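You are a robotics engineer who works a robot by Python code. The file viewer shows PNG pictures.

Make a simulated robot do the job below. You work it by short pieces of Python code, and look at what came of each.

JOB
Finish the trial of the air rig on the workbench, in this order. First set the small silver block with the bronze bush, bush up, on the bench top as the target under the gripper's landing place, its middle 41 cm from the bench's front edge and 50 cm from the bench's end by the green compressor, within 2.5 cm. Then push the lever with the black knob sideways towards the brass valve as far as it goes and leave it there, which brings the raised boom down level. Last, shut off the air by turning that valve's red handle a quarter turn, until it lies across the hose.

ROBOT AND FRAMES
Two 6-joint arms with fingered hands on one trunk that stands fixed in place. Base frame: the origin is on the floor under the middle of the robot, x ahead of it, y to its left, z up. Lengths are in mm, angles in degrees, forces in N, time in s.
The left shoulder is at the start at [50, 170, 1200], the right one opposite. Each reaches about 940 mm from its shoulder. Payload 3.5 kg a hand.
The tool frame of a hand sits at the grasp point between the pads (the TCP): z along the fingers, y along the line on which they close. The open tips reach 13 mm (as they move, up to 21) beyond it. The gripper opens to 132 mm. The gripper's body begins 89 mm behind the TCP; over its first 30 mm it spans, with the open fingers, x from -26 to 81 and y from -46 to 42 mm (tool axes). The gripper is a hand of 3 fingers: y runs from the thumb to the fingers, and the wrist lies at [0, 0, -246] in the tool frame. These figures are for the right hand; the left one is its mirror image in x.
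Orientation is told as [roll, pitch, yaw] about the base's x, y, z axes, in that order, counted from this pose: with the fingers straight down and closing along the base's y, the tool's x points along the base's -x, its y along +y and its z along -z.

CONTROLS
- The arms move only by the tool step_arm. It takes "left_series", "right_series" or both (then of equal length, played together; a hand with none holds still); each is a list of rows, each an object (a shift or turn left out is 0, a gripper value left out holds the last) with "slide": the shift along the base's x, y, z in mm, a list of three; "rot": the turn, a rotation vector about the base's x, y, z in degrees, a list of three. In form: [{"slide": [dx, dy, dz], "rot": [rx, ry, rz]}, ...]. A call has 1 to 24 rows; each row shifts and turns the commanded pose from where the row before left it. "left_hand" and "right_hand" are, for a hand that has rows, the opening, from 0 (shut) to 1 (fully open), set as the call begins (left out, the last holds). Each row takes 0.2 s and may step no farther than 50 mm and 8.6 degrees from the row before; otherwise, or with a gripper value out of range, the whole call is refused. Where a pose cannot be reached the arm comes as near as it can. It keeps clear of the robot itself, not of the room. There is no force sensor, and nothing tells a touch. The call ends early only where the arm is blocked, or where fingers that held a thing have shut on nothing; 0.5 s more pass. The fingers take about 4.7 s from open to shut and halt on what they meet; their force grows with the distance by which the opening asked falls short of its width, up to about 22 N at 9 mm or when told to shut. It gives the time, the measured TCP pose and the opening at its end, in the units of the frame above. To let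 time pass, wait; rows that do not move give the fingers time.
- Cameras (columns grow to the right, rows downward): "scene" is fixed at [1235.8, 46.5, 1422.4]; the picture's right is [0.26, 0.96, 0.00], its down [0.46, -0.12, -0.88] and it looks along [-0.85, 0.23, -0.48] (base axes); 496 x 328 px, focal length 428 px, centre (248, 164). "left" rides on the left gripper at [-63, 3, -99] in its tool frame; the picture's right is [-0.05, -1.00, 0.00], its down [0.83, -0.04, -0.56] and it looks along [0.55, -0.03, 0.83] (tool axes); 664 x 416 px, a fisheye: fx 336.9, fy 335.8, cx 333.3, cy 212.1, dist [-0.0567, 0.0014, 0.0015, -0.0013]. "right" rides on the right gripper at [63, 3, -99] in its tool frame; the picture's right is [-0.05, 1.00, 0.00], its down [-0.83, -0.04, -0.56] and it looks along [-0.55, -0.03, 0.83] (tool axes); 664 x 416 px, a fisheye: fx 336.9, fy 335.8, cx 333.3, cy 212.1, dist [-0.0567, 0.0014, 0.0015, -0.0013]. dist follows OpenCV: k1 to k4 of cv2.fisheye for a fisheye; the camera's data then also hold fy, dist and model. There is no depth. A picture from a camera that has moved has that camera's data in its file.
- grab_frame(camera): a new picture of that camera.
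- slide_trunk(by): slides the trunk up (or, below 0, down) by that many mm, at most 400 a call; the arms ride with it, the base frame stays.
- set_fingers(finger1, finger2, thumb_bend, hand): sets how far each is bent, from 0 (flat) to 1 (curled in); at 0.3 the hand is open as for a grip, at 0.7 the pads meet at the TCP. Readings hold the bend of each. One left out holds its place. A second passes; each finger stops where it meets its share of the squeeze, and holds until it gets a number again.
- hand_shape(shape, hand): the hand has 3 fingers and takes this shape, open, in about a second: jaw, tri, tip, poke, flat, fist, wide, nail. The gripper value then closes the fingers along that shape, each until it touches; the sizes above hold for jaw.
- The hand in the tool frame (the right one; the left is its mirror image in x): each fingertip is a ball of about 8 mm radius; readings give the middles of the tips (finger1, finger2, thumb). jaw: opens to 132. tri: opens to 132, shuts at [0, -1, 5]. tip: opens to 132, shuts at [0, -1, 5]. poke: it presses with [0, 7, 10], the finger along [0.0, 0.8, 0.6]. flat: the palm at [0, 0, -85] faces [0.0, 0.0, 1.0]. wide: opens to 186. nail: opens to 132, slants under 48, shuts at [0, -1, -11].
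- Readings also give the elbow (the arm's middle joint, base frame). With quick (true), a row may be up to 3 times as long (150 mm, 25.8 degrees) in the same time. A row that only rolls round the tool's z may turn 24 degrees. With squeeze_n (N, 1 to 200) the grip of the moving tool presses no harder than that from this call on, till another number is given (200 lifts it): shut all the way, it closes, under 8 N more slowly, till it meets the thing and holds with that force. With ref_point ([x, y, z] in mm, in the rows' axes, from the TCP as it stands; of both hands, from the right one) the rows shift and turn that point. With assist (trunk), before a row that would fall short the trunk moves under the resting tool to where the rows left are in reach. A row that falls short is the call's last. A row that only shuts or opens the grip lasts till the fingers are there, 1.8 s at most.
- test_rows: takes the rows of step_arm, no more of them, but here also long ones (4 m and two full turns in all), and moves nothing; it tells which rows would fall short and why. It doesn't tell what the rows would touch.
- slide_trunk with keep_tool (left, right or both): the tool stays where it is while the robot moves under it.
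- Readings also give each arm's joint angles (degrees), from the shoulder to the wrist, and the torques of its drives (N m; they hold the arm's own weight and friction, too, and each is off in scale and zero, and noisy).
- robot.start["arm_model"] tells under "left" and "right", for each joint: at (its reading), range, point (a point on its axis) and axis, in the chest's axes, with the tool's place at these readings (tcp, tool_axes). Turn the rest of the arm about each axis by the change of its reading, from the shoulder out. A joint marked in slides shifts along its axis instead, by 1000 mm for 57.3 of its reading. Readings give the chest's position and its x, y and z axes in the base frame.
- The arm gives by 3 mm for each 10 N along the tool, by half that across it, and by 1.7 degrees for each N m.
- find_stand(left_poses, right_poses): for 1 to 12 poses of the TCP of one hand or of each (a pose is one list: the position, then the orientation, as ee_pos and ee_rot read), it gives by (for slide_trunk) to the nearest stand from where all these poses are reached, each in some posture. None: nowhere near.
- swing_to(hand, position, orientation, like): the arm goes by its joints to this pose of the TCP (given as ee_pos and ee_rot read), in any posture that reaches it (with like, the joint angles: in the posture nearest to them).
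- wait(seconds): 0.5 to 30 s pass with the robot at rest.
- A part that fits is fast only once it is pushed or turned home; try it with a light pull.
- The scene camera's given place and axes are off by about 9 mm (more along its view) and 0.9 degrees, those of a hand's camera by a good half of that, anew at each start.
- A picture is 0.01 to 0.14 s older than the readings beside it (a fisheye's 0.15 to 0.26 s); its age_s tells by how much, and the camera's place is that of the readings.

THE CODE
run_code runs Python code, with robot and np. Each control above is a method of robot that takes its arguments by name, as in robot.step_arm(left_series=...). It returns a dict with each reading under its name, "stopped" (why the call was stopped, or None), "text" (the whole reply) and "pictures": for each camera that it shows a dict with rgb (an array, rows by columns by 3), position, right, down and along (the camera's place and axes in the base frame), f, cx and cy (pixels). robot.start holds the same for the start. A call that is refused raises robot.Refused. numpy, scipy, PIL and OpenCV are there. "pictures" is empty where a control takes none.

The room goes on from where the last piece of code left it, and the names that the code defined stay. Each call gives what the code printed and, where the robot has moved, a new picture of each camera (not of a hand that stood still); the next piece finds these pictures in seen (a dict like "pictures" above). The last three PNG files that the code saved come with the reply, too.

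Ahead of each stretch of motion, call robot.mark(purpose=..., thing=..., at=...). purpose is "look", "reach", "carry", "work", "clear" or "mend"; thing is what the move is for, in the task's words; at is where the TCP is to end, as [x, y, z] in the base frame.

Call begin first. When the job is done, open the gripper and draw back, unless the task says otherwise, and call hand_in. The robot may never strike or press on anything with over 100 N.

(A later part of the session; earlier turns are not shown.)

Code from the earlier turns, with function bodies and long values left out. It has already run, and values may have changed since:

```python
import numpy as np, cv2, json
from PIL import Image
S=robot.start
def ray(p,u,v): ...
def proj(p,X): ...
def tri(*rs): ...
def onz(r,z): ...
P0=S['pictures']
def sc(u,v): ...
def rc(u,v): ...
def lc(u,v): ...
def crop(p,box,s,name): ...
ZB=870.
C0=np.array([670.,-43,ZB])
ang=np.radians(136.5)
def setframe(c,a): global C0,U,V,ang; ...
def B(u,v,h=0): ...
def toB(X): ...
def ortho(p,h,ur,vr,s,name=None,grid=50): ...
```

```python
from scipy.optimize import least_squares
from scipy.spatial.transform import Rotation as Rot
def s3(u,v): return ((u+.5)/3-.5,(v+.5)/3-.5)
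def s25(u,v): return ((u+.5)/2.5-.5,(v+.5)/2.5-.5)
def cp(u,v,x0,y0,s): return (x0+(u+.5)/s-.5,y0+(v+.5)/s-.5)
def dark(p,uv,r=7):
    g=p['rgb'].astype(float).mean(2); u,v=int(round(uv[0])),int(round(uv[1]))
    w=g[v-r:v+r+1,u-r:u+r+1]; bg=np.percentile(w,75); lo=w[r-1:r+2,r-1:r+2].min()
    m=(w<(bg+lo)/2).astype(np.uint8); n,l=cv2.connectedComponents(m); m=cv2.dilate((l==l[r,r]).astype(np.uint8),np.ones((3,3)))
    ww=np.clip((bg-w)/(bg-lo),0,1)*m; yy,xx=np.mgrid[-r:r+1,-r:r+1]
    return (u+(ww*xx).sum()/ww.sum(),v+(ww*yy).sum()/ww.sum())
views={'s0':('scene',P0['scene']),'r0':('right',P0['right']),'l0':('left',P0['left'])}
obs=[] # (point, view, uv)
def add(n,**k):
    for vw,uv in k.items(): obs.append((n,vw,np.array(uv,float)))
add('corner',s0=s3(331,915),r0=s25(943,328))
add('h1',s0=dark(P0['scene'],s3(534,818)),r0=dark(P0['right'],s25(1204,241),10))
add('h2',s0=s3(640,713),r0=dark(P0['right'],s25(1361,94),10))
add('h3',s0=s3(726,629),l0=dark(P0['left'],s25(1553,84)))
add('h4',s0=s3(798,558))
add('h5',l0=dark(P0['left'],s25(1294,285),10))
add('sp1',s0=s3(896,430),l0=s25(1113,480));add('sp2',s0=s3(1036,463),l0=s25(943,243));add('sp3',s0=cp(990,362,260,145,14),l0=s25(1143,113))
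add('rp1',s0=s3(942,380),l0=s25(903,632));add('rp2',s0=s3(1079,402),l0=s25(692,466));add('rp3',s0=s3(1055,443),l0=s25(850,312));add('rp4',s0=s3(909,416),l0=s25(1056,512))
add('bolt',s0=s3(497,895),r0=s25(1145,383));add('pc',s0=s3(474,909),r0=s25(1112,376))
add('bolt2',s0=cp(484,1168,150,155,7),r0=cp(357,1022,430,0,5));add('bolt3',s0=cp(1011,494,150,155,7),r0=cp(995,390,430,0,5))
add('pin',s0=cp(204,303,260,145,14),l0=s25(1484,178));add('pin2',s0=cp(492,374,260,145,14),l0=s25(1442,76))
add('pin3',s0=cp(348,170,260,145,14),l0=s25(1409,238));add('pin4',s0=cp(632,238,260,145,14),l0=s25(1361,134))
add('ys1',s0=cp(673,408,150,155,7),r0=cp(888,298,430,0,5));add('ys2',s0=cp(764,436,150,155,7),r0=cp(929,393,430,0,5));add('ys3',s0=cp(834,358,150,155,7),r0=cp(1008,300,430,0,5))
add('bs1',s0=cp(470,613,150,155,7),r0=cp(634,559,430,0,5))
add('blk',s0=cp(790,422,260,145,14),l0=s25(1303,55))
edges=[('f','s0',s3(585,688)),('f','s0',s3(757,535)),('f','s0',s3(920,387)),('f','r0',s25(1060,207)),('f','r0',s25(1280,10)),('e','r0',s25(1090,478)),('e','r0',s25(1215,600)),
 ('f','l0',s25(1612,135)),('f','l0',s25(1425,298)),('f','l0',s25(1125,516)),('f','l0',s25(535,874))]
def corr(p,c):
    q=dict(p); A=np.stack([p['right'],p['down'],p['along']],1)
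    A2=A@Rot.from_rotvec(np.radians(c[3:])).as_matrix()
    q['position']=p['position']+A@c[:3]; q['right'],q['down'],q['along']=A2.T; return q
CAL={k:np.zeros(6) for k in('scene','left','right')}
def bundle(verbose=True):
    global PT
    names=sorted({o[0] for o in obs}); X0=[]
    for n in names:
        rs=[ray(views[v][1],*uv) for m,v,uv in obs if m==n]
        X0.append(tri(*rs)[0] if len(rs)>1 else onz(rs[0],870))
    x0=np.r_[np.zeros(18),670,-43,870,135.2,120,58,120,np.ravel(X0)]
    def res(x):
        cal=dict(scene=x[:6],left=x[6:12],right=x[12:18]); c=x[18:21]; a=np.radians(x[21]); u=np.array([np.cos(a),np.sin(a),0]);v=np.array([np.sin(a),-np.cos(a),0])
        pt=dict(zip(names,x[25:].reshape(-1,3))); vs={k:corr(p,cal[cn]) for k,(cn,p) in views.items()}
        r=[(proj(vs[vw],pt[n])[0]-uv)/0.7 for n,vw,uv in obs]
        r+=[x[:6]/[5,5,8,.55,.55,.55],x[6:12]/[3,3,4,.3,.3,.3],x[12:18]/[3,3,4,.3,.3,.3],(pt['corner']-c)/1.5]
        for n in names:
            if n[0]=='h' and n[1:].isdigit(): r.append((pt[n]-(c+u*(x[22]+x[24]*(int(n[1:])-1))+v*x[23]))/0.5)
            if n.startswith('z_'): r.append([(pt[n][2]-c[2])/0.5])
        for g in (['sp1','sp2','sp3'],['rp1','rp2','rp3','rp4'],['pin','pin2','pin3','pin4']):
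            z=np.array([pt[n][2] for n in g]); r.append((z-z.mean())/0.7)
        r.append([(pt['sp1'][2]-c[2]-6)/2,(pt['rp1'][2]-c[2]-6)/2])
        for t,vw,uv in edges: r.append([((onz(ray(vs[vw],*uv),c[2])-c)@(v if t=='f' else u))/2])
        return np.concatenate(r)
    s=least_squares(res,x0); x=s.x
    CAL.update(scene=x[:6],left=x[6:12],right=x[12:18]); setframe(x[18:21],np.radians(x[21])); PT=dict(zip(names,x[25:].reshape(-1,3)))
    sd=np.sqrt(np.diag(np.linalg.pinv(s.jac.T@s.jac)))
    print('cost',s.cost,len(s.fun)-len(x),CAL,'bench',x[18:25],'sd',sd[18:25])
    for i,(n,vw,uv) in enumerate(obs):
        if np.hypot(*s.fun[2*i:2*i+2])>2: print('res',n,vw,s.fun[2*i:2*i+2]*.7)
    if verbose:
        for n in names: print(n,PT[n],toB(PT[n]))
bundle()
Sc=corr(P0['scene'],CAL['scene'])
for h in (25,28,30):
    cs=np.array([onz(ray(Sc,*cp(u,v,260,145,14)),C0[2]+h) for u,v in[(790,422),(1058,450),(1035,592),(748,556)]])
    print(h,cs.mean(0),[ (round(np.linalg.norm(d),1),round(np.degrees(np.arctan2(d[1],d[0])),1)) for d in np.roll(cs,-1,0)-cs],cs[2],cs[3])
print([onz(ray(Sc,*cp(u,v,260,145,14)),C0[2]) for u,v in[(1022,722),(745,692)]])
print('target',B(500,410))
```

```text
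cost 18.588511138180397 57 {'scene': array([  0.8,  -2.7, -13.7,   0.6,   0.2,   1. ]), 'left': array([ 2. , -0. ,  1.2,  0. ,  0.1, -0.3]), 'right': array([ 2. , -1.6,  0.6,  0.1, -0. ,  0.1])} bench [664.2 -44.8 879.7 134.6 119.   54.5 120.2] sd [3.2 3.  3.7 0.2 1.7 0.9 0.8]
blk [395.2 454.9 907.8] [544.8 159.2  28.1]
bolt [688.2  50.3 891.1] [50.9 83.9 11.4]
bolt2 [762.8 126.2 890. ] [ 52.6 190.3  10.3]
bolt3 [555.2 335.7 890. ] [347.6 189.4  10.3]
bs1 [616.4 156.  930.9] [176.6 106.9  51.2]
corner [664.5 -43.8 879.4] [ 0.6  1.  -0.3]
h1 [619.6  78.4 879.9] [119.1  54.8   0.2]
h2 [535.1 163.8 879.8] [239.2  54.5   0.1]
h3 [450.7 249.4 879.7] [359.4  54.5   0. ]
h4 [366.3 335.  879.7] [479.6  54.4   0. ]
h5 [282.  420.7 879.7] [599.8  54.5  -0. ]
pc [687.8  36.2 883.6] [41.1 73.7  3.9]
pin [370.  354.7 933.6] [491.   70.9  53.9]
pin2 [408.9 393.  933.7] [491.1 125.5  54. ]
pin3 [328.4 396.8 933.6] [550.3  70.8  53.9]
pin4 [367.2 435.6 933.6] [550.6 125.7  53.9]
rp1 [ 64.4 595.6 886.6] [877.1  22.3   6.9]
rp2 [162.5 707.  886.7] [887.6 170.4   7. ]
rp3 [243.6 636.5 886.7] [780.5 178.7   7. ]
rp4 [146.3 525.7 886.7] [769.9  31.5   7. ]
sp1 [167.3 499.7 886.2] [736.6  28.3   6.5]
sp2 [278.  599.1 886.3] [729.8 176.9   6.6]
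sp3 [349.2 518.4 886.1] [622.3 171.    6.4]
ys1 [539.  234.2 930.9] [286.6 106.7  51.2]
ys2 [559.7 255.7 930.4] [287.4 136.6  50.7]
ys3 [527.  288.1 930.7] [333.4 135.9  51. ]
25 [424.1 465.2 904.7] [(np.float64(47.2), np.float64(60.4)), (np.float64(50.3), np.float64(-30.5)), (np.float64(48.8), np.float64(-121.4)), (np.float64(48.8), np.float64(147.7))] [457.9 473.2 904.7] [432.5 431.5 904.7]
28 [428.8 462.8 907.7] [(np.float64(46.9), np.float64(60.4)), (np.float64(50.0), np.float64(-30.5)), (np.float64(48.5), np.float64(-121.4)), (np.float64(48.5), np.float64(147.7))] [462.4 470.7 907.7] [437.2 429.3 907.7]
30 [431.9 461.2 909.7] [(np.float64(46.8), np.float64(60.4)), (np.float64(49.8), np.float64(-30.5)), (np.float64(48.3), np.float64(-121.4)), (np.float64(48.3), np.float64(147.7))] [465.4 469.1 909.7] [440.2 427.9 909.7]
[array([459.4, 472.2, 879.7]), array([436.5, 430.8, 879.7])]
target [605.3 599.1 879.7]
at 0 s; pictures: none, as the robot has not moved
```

```python
last=S
def RR(rpy): return Rot.from_euler('xyz',rpy,degrees=True)
def rows_to(p0,r0,p1,r1,step=35,astep=7,n=None):
    d=np.array(p1,float)-p0; rv=(RR(r1)*RR(r0).inv()).as_rotvec(degrees=True)
    if n is None: n=int(max(2,np.ceil(max(np.linalg.norm(d)/step,np.linalg.norm(rv)/astep))+1))
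    w=np.ones(n)
    if n>=3: w[0]=w[-1]=.5
    w/=w.sum()
    return [dict(slide=(d*k).tolist(),rot=(rv*k).tolist()) for k in w]
def show(r,h='left'):
    print('stopped',r['stopped'],'t',r['time_s'],*[f"\n {k}: {r[h+'_'+k]}" for k in('ee_pos','ee_rot','grip_width','bend','fingertips','joint angles','joint torques')],r['chest position'])
def go(p,rot,h='left',grip=None,step=35,astep=7,n=None,**kw):
    global last
    rows=rows_to(np.array(last[h+'_ee_pos']),last[h+'_ee_rot'],p,rot,step,astep,n)
    a={h+'_series':rows}
    if grip is not None: a[h+'_hand']=grip
    last=robot.step_arm(**a,**kw); show(last,h); return last
def test(wps,h='left'):
    p,r=np.array(last[h+'_ee_pos']),last[h+'_ee_rot']; rows=[]
    for q,s in wps:
        rows+=rows_to(p,r,q,s,n=1); p,r=np.array(q,float),s
    print(robot.test_rows(**{h+'_series':rows})['text'])
test([([429,463,1000],[0,0,60]),([429,463,895],[0,0,60]),([429,463,935],[0,0,60]),([605,599,935],[0,0,45]),([605,599,895],[0,0,45])])
robot.mark(purpose='reach',thing='small silver block with the bronze bush',at=[429,463,897])
go([429,463,995],[0,0,60],grip=0.68)
```

```text
left hand would fall short: row 4, 5 (row 4: joint 3 at its end (1 is at the shoulder); short by 6.0 mm and 0.0 degrees; no clear posture reaches the last pose from here; it does with the tool turned by [11.0, -11.0, 0.0] degrees about the base axes; with assist the robot looks for a place from which the rows are in reach)
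left fingertips at the last pose, as now bent (base frame): [[562.0, 660.0, 891.0], [545.0, 643.0, 891.0], [659.0, 546.0, 892.0]]
stopped None t 2.6 
 ee_pos: [431.9, 463.7, 995.2] 
 ee_rot: [-0.1, -0.3, 60.2] 
 grip_width: 89.0 
 bend: [0.43, 0.43, 0.43] 
 fingertips: [[-12.1, 52.7, 4.7], [12.3, 52.9, 5.0], [0.3, -54.3, 4.5]] 
 joint angles: [37.5, 95.0, 0.0, 3.6, 0.1, -94.9, 112.7] 
 joint torques: [-0.49, 11.86, -0.23, 1.39, -0.15, -0.13, 0.09] [0.5, 0.6, 1199.1]
at 3 s; pictures: scene, left
```

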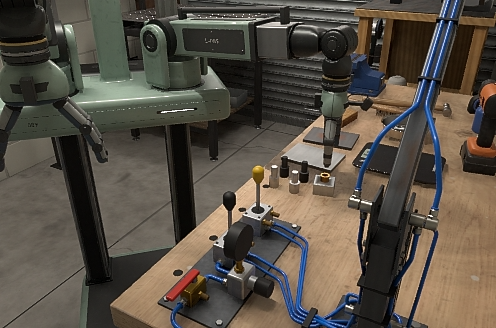

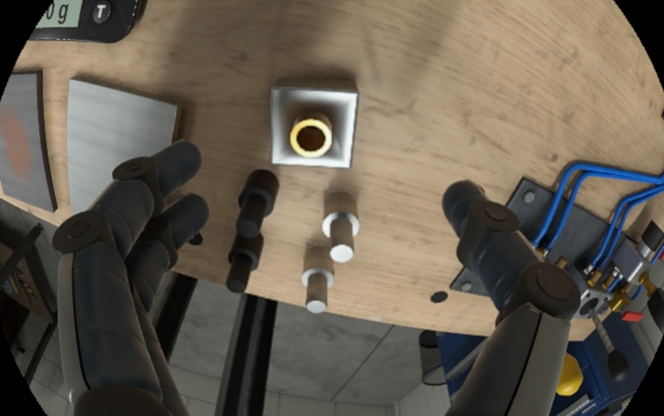

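```python
L1=robot.grab_frame(camera='left')['pictures']['left']; S1=seen['scene']
print({a:b for a,b in L1.items() if a!='rgb'}); print({a:b for a,b in seen['left'].items() if a!='rgb'})
crop(L1,(0,0,664,416),2.5,'a.png'); crop(L1,(210,60,390,330),5,'b.png'); crop(L1,(420,150,664,400),5,'c.png')
```

```text
{'position': array([ 460.6,  520.6, 1093.4]), 'right': array([ 0.9, -0.5,  0. ]), 'down': array([-0.4, -0.7,  0.6]), 'along': array([-0.2, -0.5, -0.8]), 'f': 336.9, 'cx': 333.3, 'cy': 212.1, 'fy': 335.8, 'dist': array([-0.1,  0. ,  0. , -0. ]), 'model': 'fisheye', 'age_s': 0.183}
{'position': array([ 460.6,  520.6, 1093.4]), 'right': array([ 0.9, -0.5,  0. ]), 'down': array([-0.4, -0.7,  0.6]), 'along': array([-0.2, -0.5, -0.8]), 'f': 336.9, 'cx': 333.3, 'cy': 212.1, 'fy': 335.8, 'dist': array([-0.1,  0. ,  0. , -0. ]), 'model': 'fisheye', 'age_s': 0.183}
at 3 s; pictures: a.png, b.png, c.png
```

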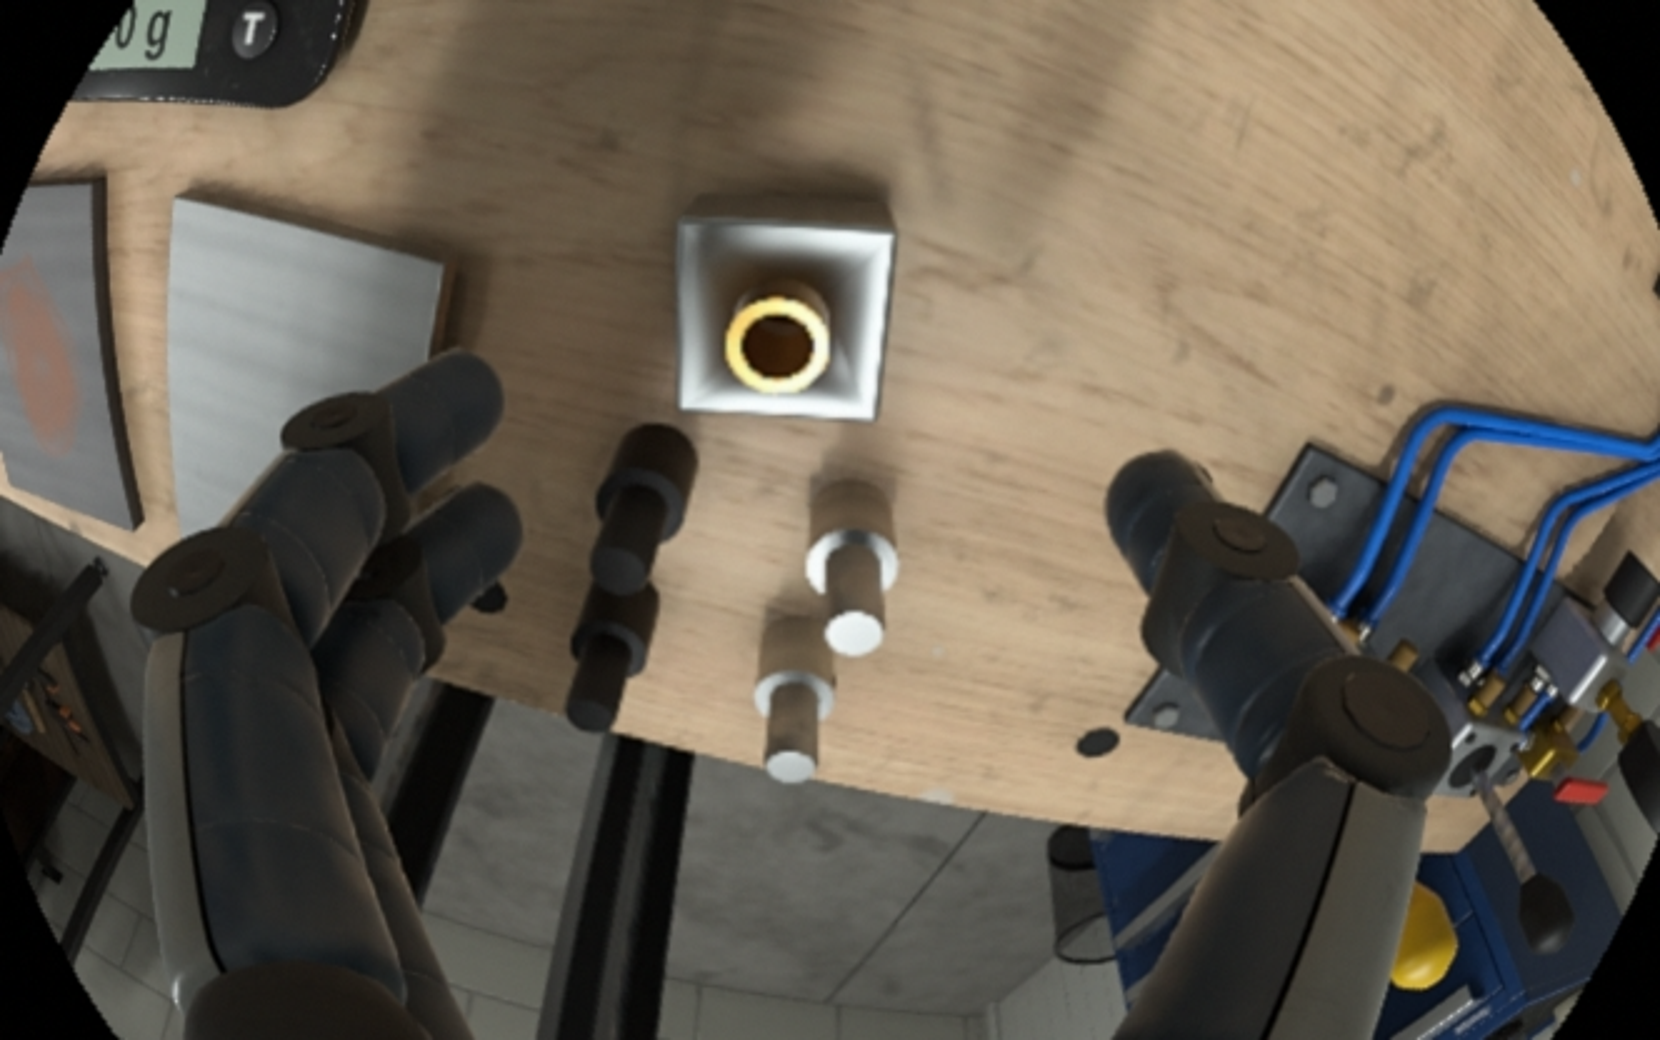

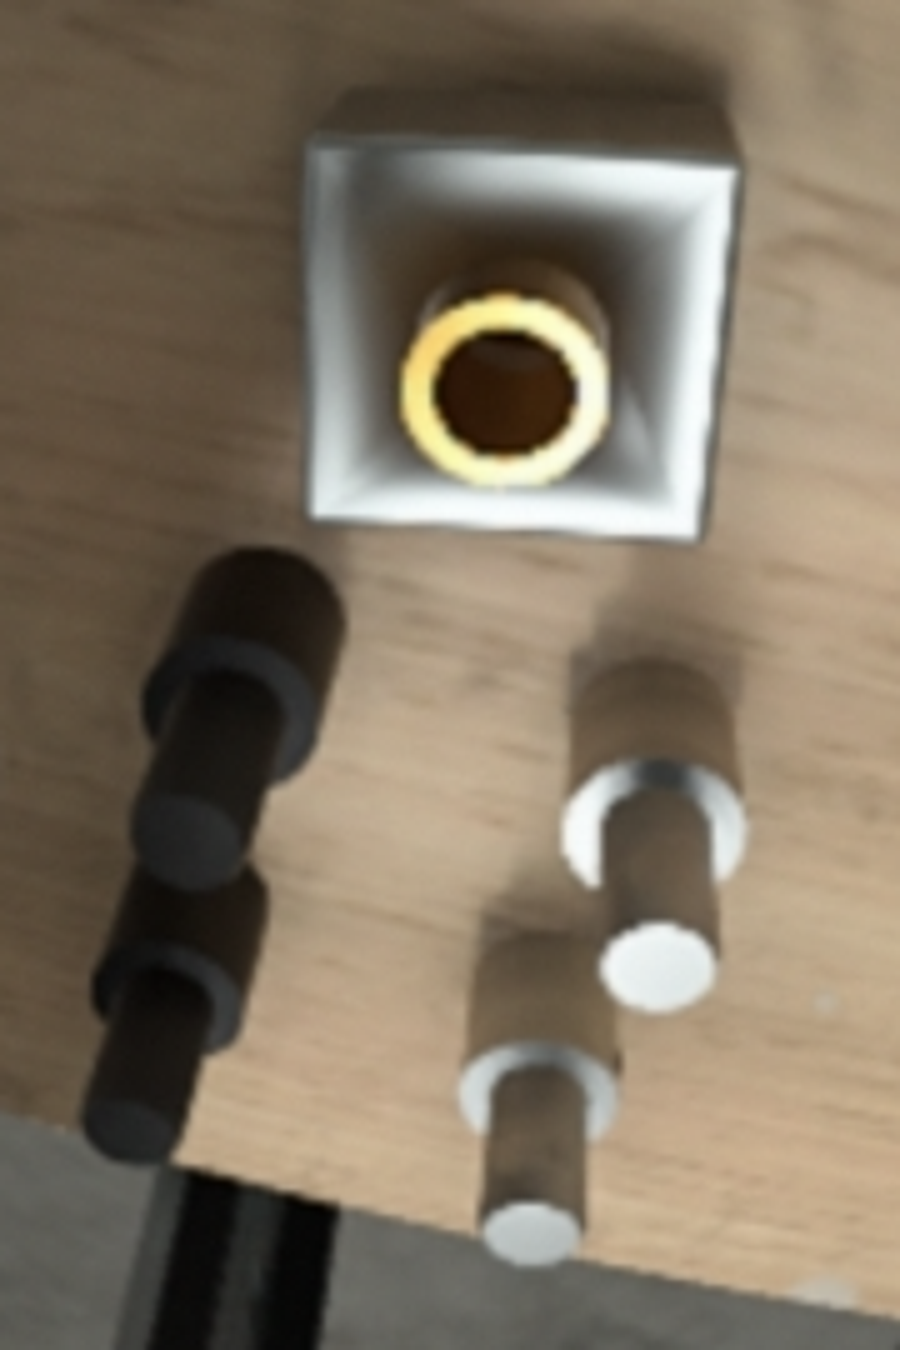

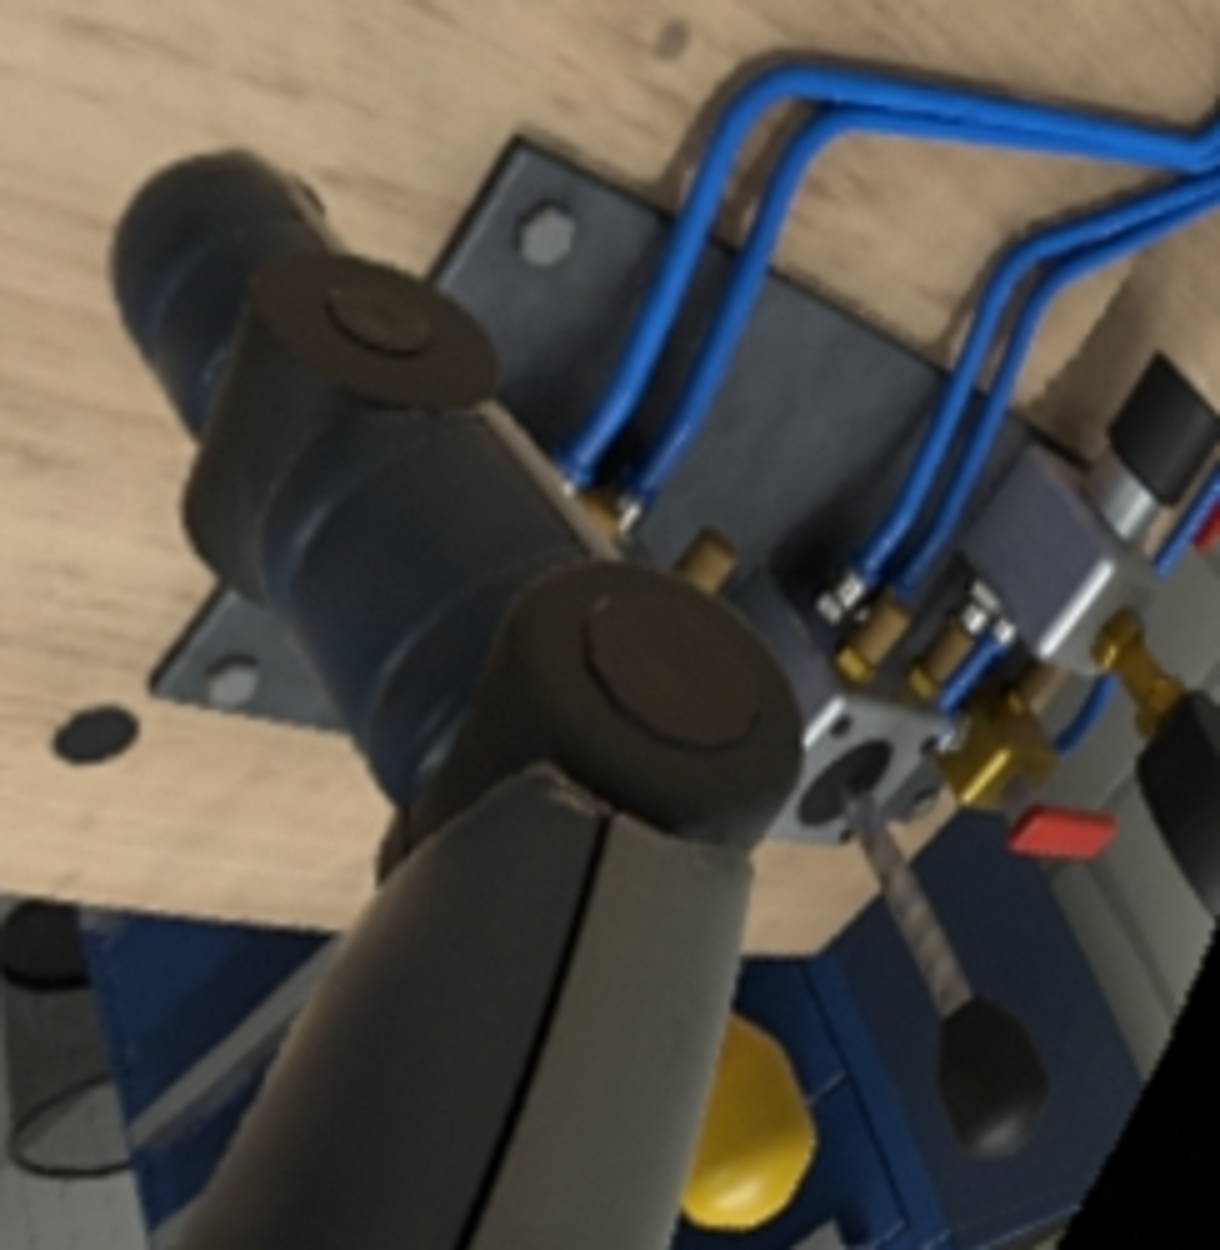

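```python
views['l1']=('left',L1)
b=lambda u,v:cp(u,v,210,60,5); c=lambda u,v:cp(u,v,420,150,5); a14=lambda u,v:cp(u,v,260,145,14); b7=lambda u,v:cp(u,v,150,155,7); r5=lambda u,v:cp(u,v,430,0,5)
add('corner',l1=c(818,954));add('h3',l1=c(96,734));add('h5',l1=s25(488,599))
add('pin',l1=b(532,1234));add('pin2',l1=b(659,967));add('pin3',l1=b(131,1130));add('pin4',l1=b(187,843))
add('sp2',l1=s25(176,198));add('sp3',l1=s25(444,265));add('rp3',l1=s25(91,182));add('rp4',l1=s25(133,530))
add('bolt3',l1=c(547,240));add('bolt4',l1=c(233,686),r0=r5(858,79))
add('blk',l1=b(309,520));add('blk2',l1=b(307,142),s0=a14(1058,450));add('blk3',l1=b(742,162),s0=a14(1035,592));add('blk4',l1=b(703,542),s0=a14(748,556))
add('bush',l1=b(506,392),s0=a14(912,420));add('T',l1=s25(254,30),l0=s25(923,97))
add('knob',l1=c(993,1085),r0=r5(955,708),s0=b7(556,305))
add('bbase',l1=c(845,783),r0=r5(719,548))
edges+=[('f','l1',s25(1200,838)),('f','l1',s25(700,754)),('f','l1',s25(490,696)),('e','l1',c(950,818))]
bundle()
cs=np.array([PT[k] for k in('blk','blk2','blk3','blk4')]);print(cs.mean(0),[ (round(np.linalg.norm(d),1),round(np.degrees(np.arctan2(d[1],d[0])),1)) for d in np.roll(cs,-1,0)-cs]);print('target',B(500,410))
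```

```text
cost 33.31993340516506 97 {'scene': array([  0.6,  -2. , -10.1,   0.8,   0.1,   0.8]), 'left': array([ 2.8,  1.2,  1.5, -0.6,  0.2, -0.2]), 'right': array([ 2.2, -3.7, -1.7,  0.1,  0.1, -0.1])} bench [662.3 -44.3 880.3 135.  119.9  53.9 119.7] sd [2.4 2.8 2.9 0.2 1.5 0.8 0.5]
T [338.  613.1 900. ] [694.3 235.   19.7]
bbase [606.9 183.  931.1] [200.  121.4  50.8]
blk [389.6 455.4 910.8] [546.3 160.1  30.5]
blk2 [412.6 496.2 908.2] [558.9 205.2  27.9]
blk3 [454.7 471.5 907.3] [511.7 217.5  27. ]
blk4 [430.  429.7 907.6] [499.5 170.5  27.4]
bolt [685.1  50.9 891.3] [51.2 83.4 11.1]
bolt2 [759.3 126.9 890.4] [ 52.7 189.6  10.1]
bolt3 [550.2 335.6 890.1] [348.1 189.1   9.8]
bolt4 [475.1 260.4 889.9] [347.9  82.8   9.6]
bs1 [612.6 156.1 931.3] [177.  106.4  51. ]
bush [421.7 463.4 924. ] [529.3 188.5  43.7]
corner [662.2 -43.3 880.1] [ 0.8  0.7 -0.2]
h1 [616.   78.7 880.4] [119.8  54.1   0.1]
h2 [531.2 163.4 880.4] [239.6  53.9   0.1]
h3 [446.4 248.2 880.1] [359.6  53.9  -0.2]
h4 [361.9 332.8 880.4] [479.2  53.9   0.1]
h5 [277.2 417.3 880.4] [598.8  53.6   0.1]
knob [ 607.5  183.6 1018.5] [200.  122.2 138.2]
pc [684.8  36.8 883.9] [41.5 73.2  3.6]
pin [366.  353.  935.3] [490.5  71.1  55. ]
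pin2 [405.  391.8 935.2] [490.4 126.1  54.9]
pin3 [324.2 395.7 935.1] [550.3  71.7  54.8]
pin4 [362.8 434.4 935.2] [550.4 126.3  55. ]
rp1 [ 58.5 593.8 888.8] [878.2  23.6   8.6]
rp2 [157.8 705.3 889.2] [887.  172.6   8.9]
rp3 [239.  635.  889.3] [779.8 180.4   9. ]
rp4 [141.1 523.8 889.2] [770.3  32.6   8.9]
sp1 [162.2 497.9 888.4] [737.   29.2   8.1]
sp2 [273.2 597.7 888.8] [729.3 178.3   8.5]
sp3 [344.8 517.8 888.4] [622.1 172.5   8.1]
ys1 [534.7 233.9 931.3] [287.  106.3  51. ]
ys2 [555.4 255.5 930.8] [287.7 136.2  50.5]
ys3 [522.4 287.7 931.1] [333.7 135.6  50.8]
[421.7 463.2 908.5] [(np.float64(47.0), np.float64(60.6)), (np.float64(48.8), np.float64(-30.5)), (np.float64(48.5), np.float64(-120.6)), (np.float64(48.0), np.float64(147.5))]
target [599.1 599.2 880.3]
at 3 s; pictures: none, as the robot has not moved
```

```python
robot.mark(purpose='reach',thing='small silver block with the bronze bush',at=[422,463,900])
go([422,463.3,900],[0,0,59.5],step=25)
Lg=robot.grab_frame(camera='left')['pictures']['left']; crop(Lg,(0,0,664,416),2,'a.png')
if last['stopped'] is None:
    last=robot.step_arm(left_series=[dict(slide=[0,0,0])],left_hand=0.25); show(last)
```

```text
stopped None t 4.5 
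 ee_pos: [421.6, 463.1, 901.6] 
 ee_rot: [0.0, 0.0, 59.7] 
 grip_width: 89.0 
 bend: [0.43, 0.43, 0.43] 
 fingertips: [[-12.1, 52.7, 4.7], [12.3, 52.9, 5.0], [0.3, -54.3, 4.5]] 
 joint angles: [38.4, 83.7, 0.0, 3.2, 0.0, -83.7, 111.2] 
 joint torques: [-0.2, 11.87, -0.05, -2.45, -0.08, -0.06, 0.12] [0.6, 0.6, 1199.1]
stopped None t 6.2 
 ee_pos: [421.7, 463.2, 901.2] 
 ee_rot: [0.0, 0.1, 59.7] 
 grip_width: 44.4 
 bend: [0.59, 0.59, 0.55] 
 fingertips: [[-12.2, 27.2, 5.1], [11.7, 26.2, 5.2], [-0.2, -33.9, 4.0]] 
 joint angles: [38.4, 83.6, 0.0, 3.2, 0.0, -83.7, 111.2] 
 joint torques: [-0.26, 11.89, -0.23, -2.65, -0.09, -0.05, 0.13] [0.6, 0.7, 1199.1]
at 6 s; pictures: scene, left, a.png
```

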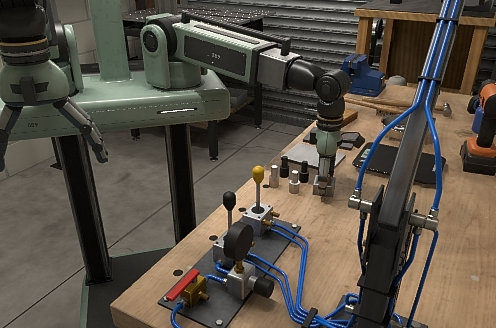

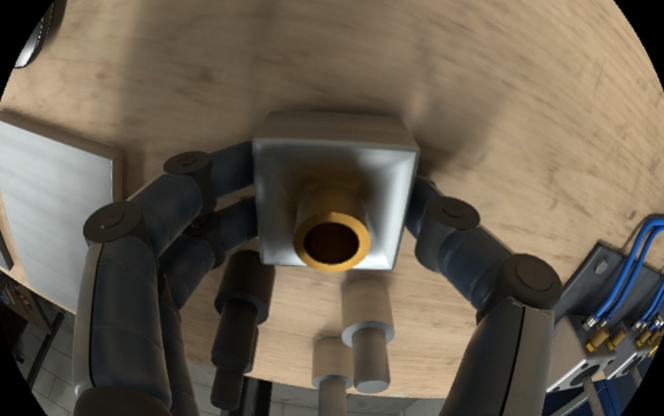

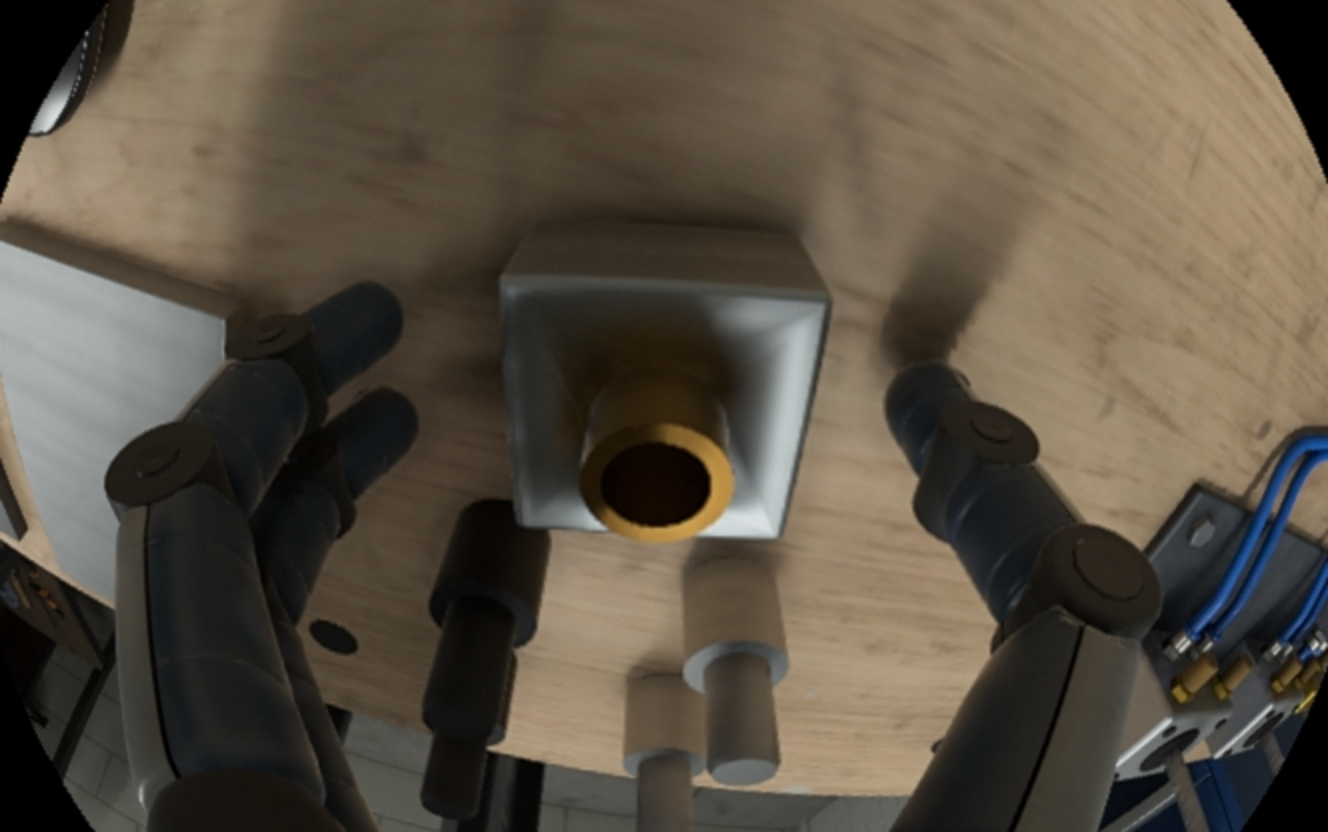

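```python
views['l2']=('left',Lg); s2=lambda u,v:cp(u,v,0,0,2)
add('h5',l2=s2(334,636));add('pin2',l2=s2(745,770));add('bush',l2=s2(657,483));add('sp3',l2=s2(225,319));add('bolt3',l2=s2(1200,533))
add('blk',l2=s2(517,527));add('blk2',l2=s2(502,279));add('blk3',l2=s2(832,297));add('blk4',l2=s2(781,539))
bundle(False);print(B(500,410),PT['bush'])
Sc=corr(seen['scene'],CAL['scene']); im=cv2.resize(Sc['rgb'],None,fx=3,fy=3,interpolation=cv2.INTER_CUBIC)
for h in (0,100,200,300,350,400):
    pts=np.array([B(500+55*np.cos(t),410+55*np.sin(t),h) for t in np.linspace(0,6.28,30)])
    cv2.polylines(im,[((proj(Sc,pts)+.5)*3).astype(np.int32)],True,(0,255,0),1)
Image.fromarray(im).save('a.png')
test([([426,467,932],[0,0,59.7]),([594,596.5,932],[0,0,45]),([594,596.5,900],[0,0,45])])
```

```text
cost 50.482522615601724 115 {'scene': array([  1.5,  -4. , -12.7,   0.6,   0.1,   0.7]), 'left': array([ 1.8,  0.1,  2.5, -0.7,  0.3, -0.2]), 'right': array([ 1.4, -3.2, -2.3,  0. ,  0. , -0.2])} bench [663.3 -45.7 879.2 135.  121.1  54.3 120. ] sd [2.3 2.1 2.8 0.2 1.4 0.7 0.4]
res h5 l1 [-0.8 -1.5]
res blk2 l1 [1.5 0.4]
[599.9 597.7 879.2] [422.  463.8 924.1]
every row is in reach
left fingertips at the last pose, as now bent (base frame): [[582.0, 624.0, 894.0], [565.0, 607.0, 894.0], [616.0, 572.0, 895.0]]
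at 6 s; pictures: scene, a.png
```

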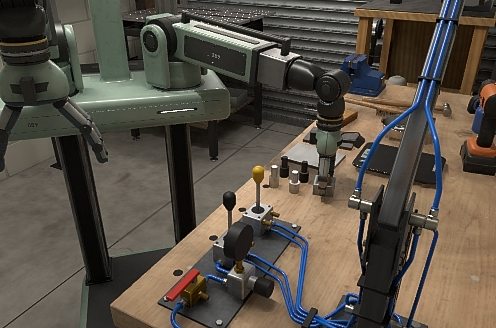

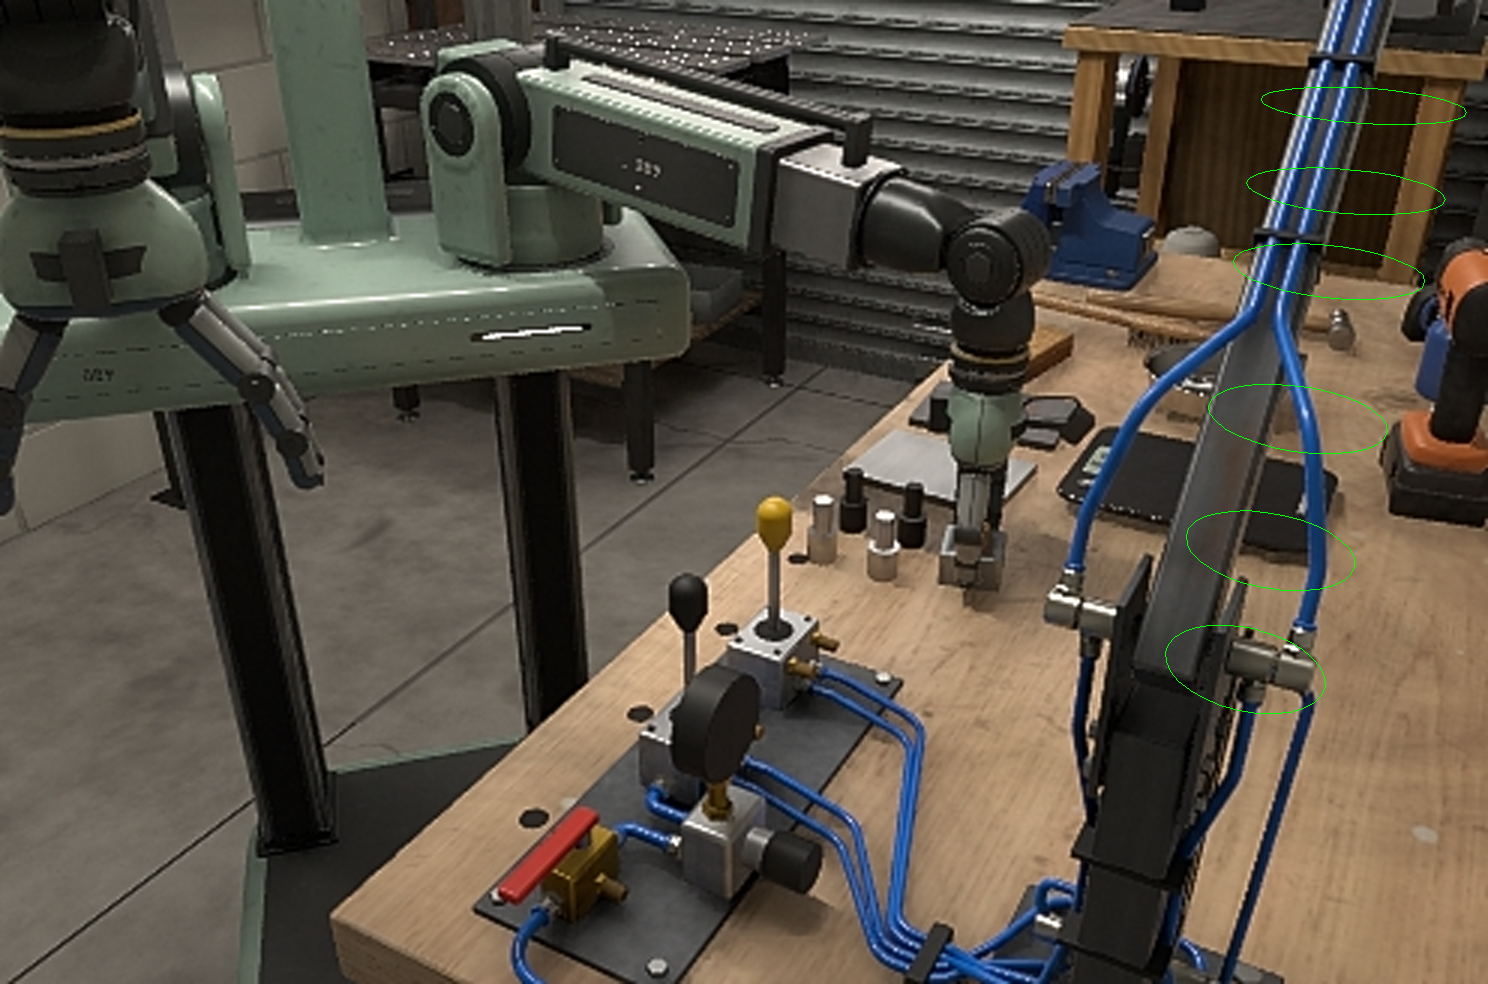

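```python
def path(wps,h='left',grip=None,dry=False,**kw):
    "wps: list of (pos,rot), one row each"
    global last
    p,r=np.array(last[h+'_ee_pos']),last[h+'_ee_rot']; rows=[]
    for q,s in wps:
        rows+=rows_to(p,r,q,s,n=1); p,r=np.array(q,float),s
    if dry:
        print(max(np.linalg.norm(x['slide']) for x in rows),max(np.linalg.norm(x['rot']) for x in rows),len(rows),robot.test_rows(**{h+'_series':rows})['text']); return
    a={h+'_series':rows}
    if grip is not None: a[h+'_hand']=grip
    last=robot.step_arm(**a,**kw); show(last,h)
def bez(ctrl,r0,r1,n):
    ctrl=np.array(ctrl,float); t=np.linspace(0,1,400)[:,None,None]; P=np.repeat(ctrl[None],400,0)
    while P.shape[1]>1: P=P[:,:-1]*(1-t)+P[:,1:]*t
    P=P[:,0]; s=np.r_[0,np.cumsum(np.linalg.norm(np.diff(P,axis=0),axis=1))]
    w=np.ones(n); w[0]=w[-1]=.4; w[1]=w[-2]=.8; f=np.cumsum(w)/w.sum()
    rv=(RR(r1)*RR(r0).inv()).as_rotvec()
    return [(np.array([np.interp(k*s[-1],s,P[:,i]) for i in range(3)]),(Rot.from_rotvec(rv*k)*RR(r0)).as_euler('xyz',degrees=True)) for k in f]
p=np.array(last['left_ee_pos']); Lgrip=seen['left'] if 'left' in seen else None
robot.mark(purpose='carry',thing='small silver block with the bronze bush',at=[594.5,597,901])
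path(bez([p,p+[2,2,65],[570,573,945],[594.5,597,914]],last['left_ee_rot'],[0,0,45],11))
```

```text
stopped None t 8.8 
 ee_pos: [593.1, 597.4, 911.9] 
 ee_rot: [0.2, 0.3, 44.6] 
 grip_width: 44.6 
 bend: [0.59, 0.58, 0.55] 
 fingertips: [[-12.2, 27.2, 5.1], [11.7, 26.2, 5.2], [-0.2, -33.9, 4.0]] 
 joint angles: [38.1, 86.6, 0.0, 15.7, -0.2, -86.8, 96.7] 
 joint torques: [0.43, 17.97, -0.1, -1.72, -0.07, 0.06, 0.07] [0.9, 0.9, 1199.1]
at 9 s; pictures: scene, left
```

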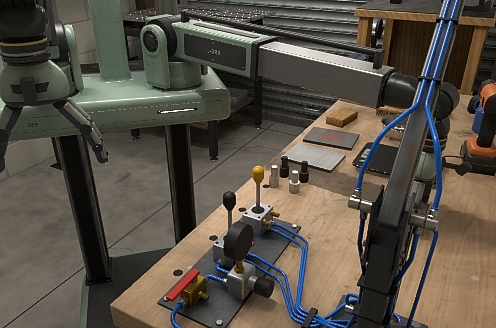

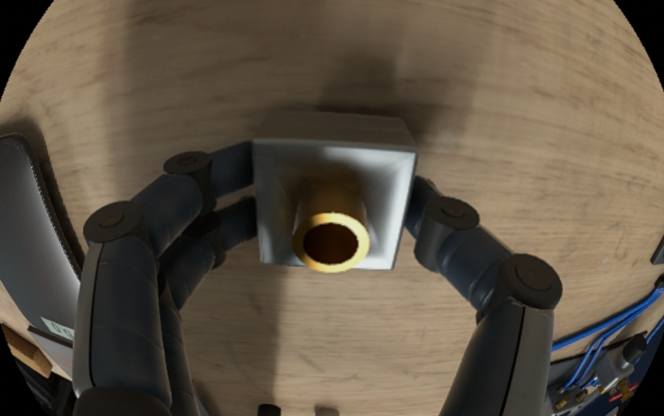

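```python
go([595,597.5,900.3],[0,0,45],n=3)
robot.mark(purpose='clear',thing='small silver block with the bronze bush',at=[560,562,965])
last=robot.step_arm(left_series=[dict(slide=[0,0,0])],left_hand=0.58); show(last)
L3=robot.grab_frame(camera='left')['pictures']['left']
crop(L3,(0,0,664,416),2,'a.png')
# geometry of lever, gauge, valve
Sc=corr(P0['scene'],CAL['scene']);Rc=corr(P0['right'],CAL['right']);L1c=corr(L1,CAL['left'])
def onv(r,v):
    o,d=r; return o+d*(v-(o-C0)@V)/(d@V)
print('knob',toB(PT['knob']),PT['knob'],'base',toB(PT['bbase']))
for n,uv in dict(top=(556,252),l=(511,295),r=(602,295),bot=(560,392),ytop=(757,73),gtop=(640,470)).items(): print(n,toB(onv(ray(Sc,*b7(*uv)),122)))
print('gnut',toB(tri(ray(Sc,*b7(625,800)),ray(Rc,*r5(636,903)),ray(L1c,*c(1118,643)))[0]))
print('hend',toB(tri(ray(Sc,*b7(137,1000)),ray(Rc,*r5(187,1060)))[0]))
for v in (160,165,170): print(v,[toB(onv(ray(Rc,*r5(*uv)),v)) for uv in [(744,1008),(857,975),(640,1050),(770,1120)]])
```

```text
stopped None t 9.7 
 ee_pos: [594.5, 596.4, 900.5] 
 ee_rot: [-0.2, 0.0, 44.7] 
 grip_width: 44.6 
 bend: [0.59, 0.58, 0.55] 
 fingertips: [[-12.2, 27.2, 5.1], [11.7, 26.2, 5.2], [-0.2, -33.9, 4.0]] 
 joint angles: [38.1, 85.7, 0.0, 15.7, 0.2, -85.6, 96.6] 
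 joint torques: [-0.48, 17.53, -0.06, -1.71, -0.01, 0.07, 0.14] [0.9, 0.9, 1199.2]
stopped None t 10.9 
 ee_pos: [594.8, 596.2, 900.2] 
 ee_rot: [-0.2, 0.0, 44.7] 
 grip_width: 76.6 
 bend: [0.47, 0.47, 0.47] 
 fingertips: [[-11.9, 45.9, 5.2], [11.3, 46.3, 5.2], [0.5, -48.3, 3.9]] 
 joint angles: [38.1, 85.6, 0.0, 15.7, 0.2, -85.6, 96.6] 
 joint torques: [0.18, 16.39, -0.2, -1.6, -0.07, 0.0, 0.08] [0.8, 0.8, 1199.1]
knob [201.6 122.7 138.9] [ 607.6  183.6 1018.1] base [201.4 121.8  51.3]
top [203.9 122.  155. ]
l [182.5 122.  153.9]
r [225.6 122.  130.1]
bot [203.4 122.  112.5]
ytop [312.1 122.  156.1]
gtop [243.2 122.   62.8]
gnut [131.9 182.1  56.5]
hend [ 19.2 122.5  59.4]
160 [array([129. , 160. , 123.6]), array([153.3, 160. , 138.9]), array([104.6, 160. , 112.2]), array([116.9, 160. , 150.7])]
165 [array([130.2, 165. , 119.5]), array([154.9, 165. , 135.1]), array([105.4, 165. , 107.9]), array([117.9, 165. , 147.1])]
170 [array([131.3, 170. , 115.3]), array([156.4, 170. , 131.2]), array([106.1, 170. , 103.6]), array([118.8, 170. , 143.4])]
at 11 s; pictures: scene, left, a.png
```

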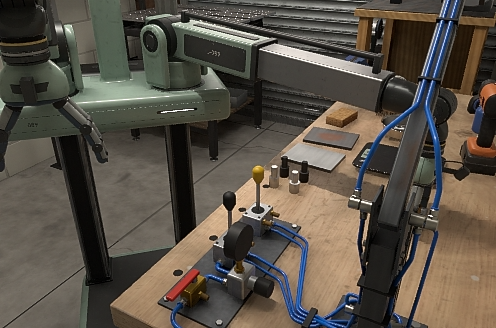

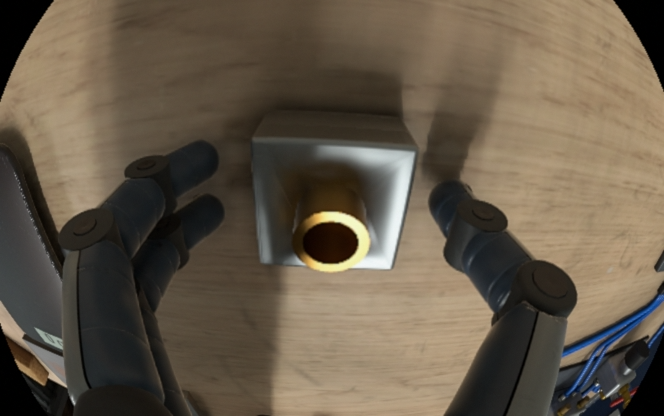

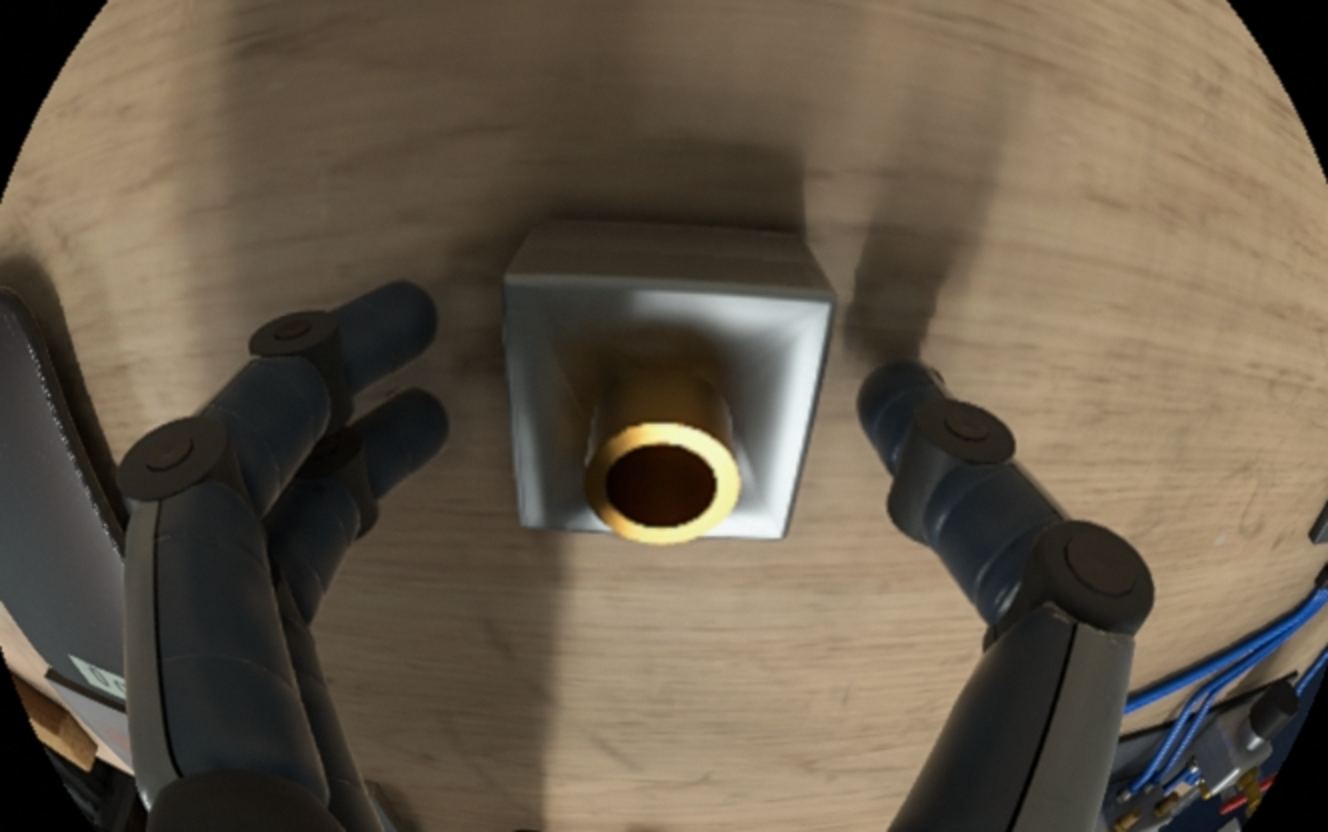

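```python
L3c=corr(L3,CAL['left']); print('block',toB(onz(ray(L3c,*s2(663,484)),924)))
p=np.array(last['left_ee_pos'])
w1=bez([p,B(499,400,80),B(499,330,85),B(470,270,135)],last['left_ee_rot'],[0,0,45],7)
W=bez([p,B(499,400,110),B(510,230,70),B(450,170,230),B(300,130,225),B(186,122.5,190)],last['left_ee_rot'],[0,0,45],16)
for q,_ in W: print(toB(q))
path(W,dry=True)
```

```text
block [500.9 408.6  44.8]
[502.  402.3  35.6]
[501.2 384.6  59.3]
[498.5 353.2  79.6]
[492.8 320.3  96.5]
[483.3 288.3 113.4]
[469.6 258.1 130.8]
[451.5 230.5 148.4]
[428.8 206.1 165.5]
[401.9 185.1 180.8]
[371.3 167.5 193.3]
[337.8 153.1 201.8]
[302.4 141.8 206. ]
[266.  133.2 205.6]
[229.4 127.  200.8]
[200.4 123.6 194.1]
[186.  122.5 190. ]
37.44552006506567 0.025038541723470715 16 every row is in reach
left fingertips at the last pose, as now bent (base frame): [[594.0, 213.0, 1066.0], [577.0, 196.0, 1066.0], [652.0, 139.0, 1067.0]]
at 11 s; pictures: scene
```

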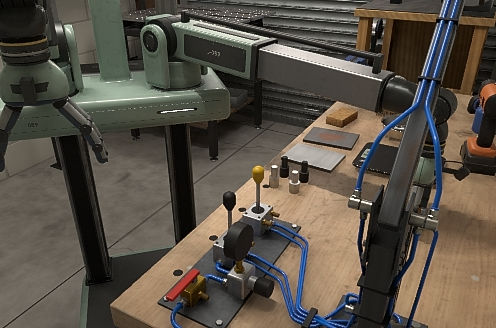

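```python
robot.mark(purpose='reach',thing='lever with the black knob',at=B(186,122.5,139).tolist())
path(W)
L4=robot.grab_frame(camera='left')['pictures']['left']
crop(L4,(0,0,664,416),2.5,'a.png'); crop(L4,(220,60,520,300),5,'b.png')
```

```text
stopped None t 15.0 
 ee_pos: [620.3, 172.7, 1069.9] 
 ee_rot: [0.0, -0.4, 45.3] 
 grip_width: 76.6 
 bend: [0.47, 0.47, 0.47] 
 fingertips: [[-11.9, 45.9, 5.2], [11.3, 46.3, 5.2], [0.5, -48.3, 3.9]] 
 joint angles: [0.0, 101.7, 0.0, 9.2, -0.3, -101.4, 135.2] 
 joint torques: [0.17, 14.31, -0.2, 4.09, -0.05, -0.02, 0.08] [-0.2, -0.7, 1198.7]
at 15 s; pictures: scene, left, a.png, b.png
```

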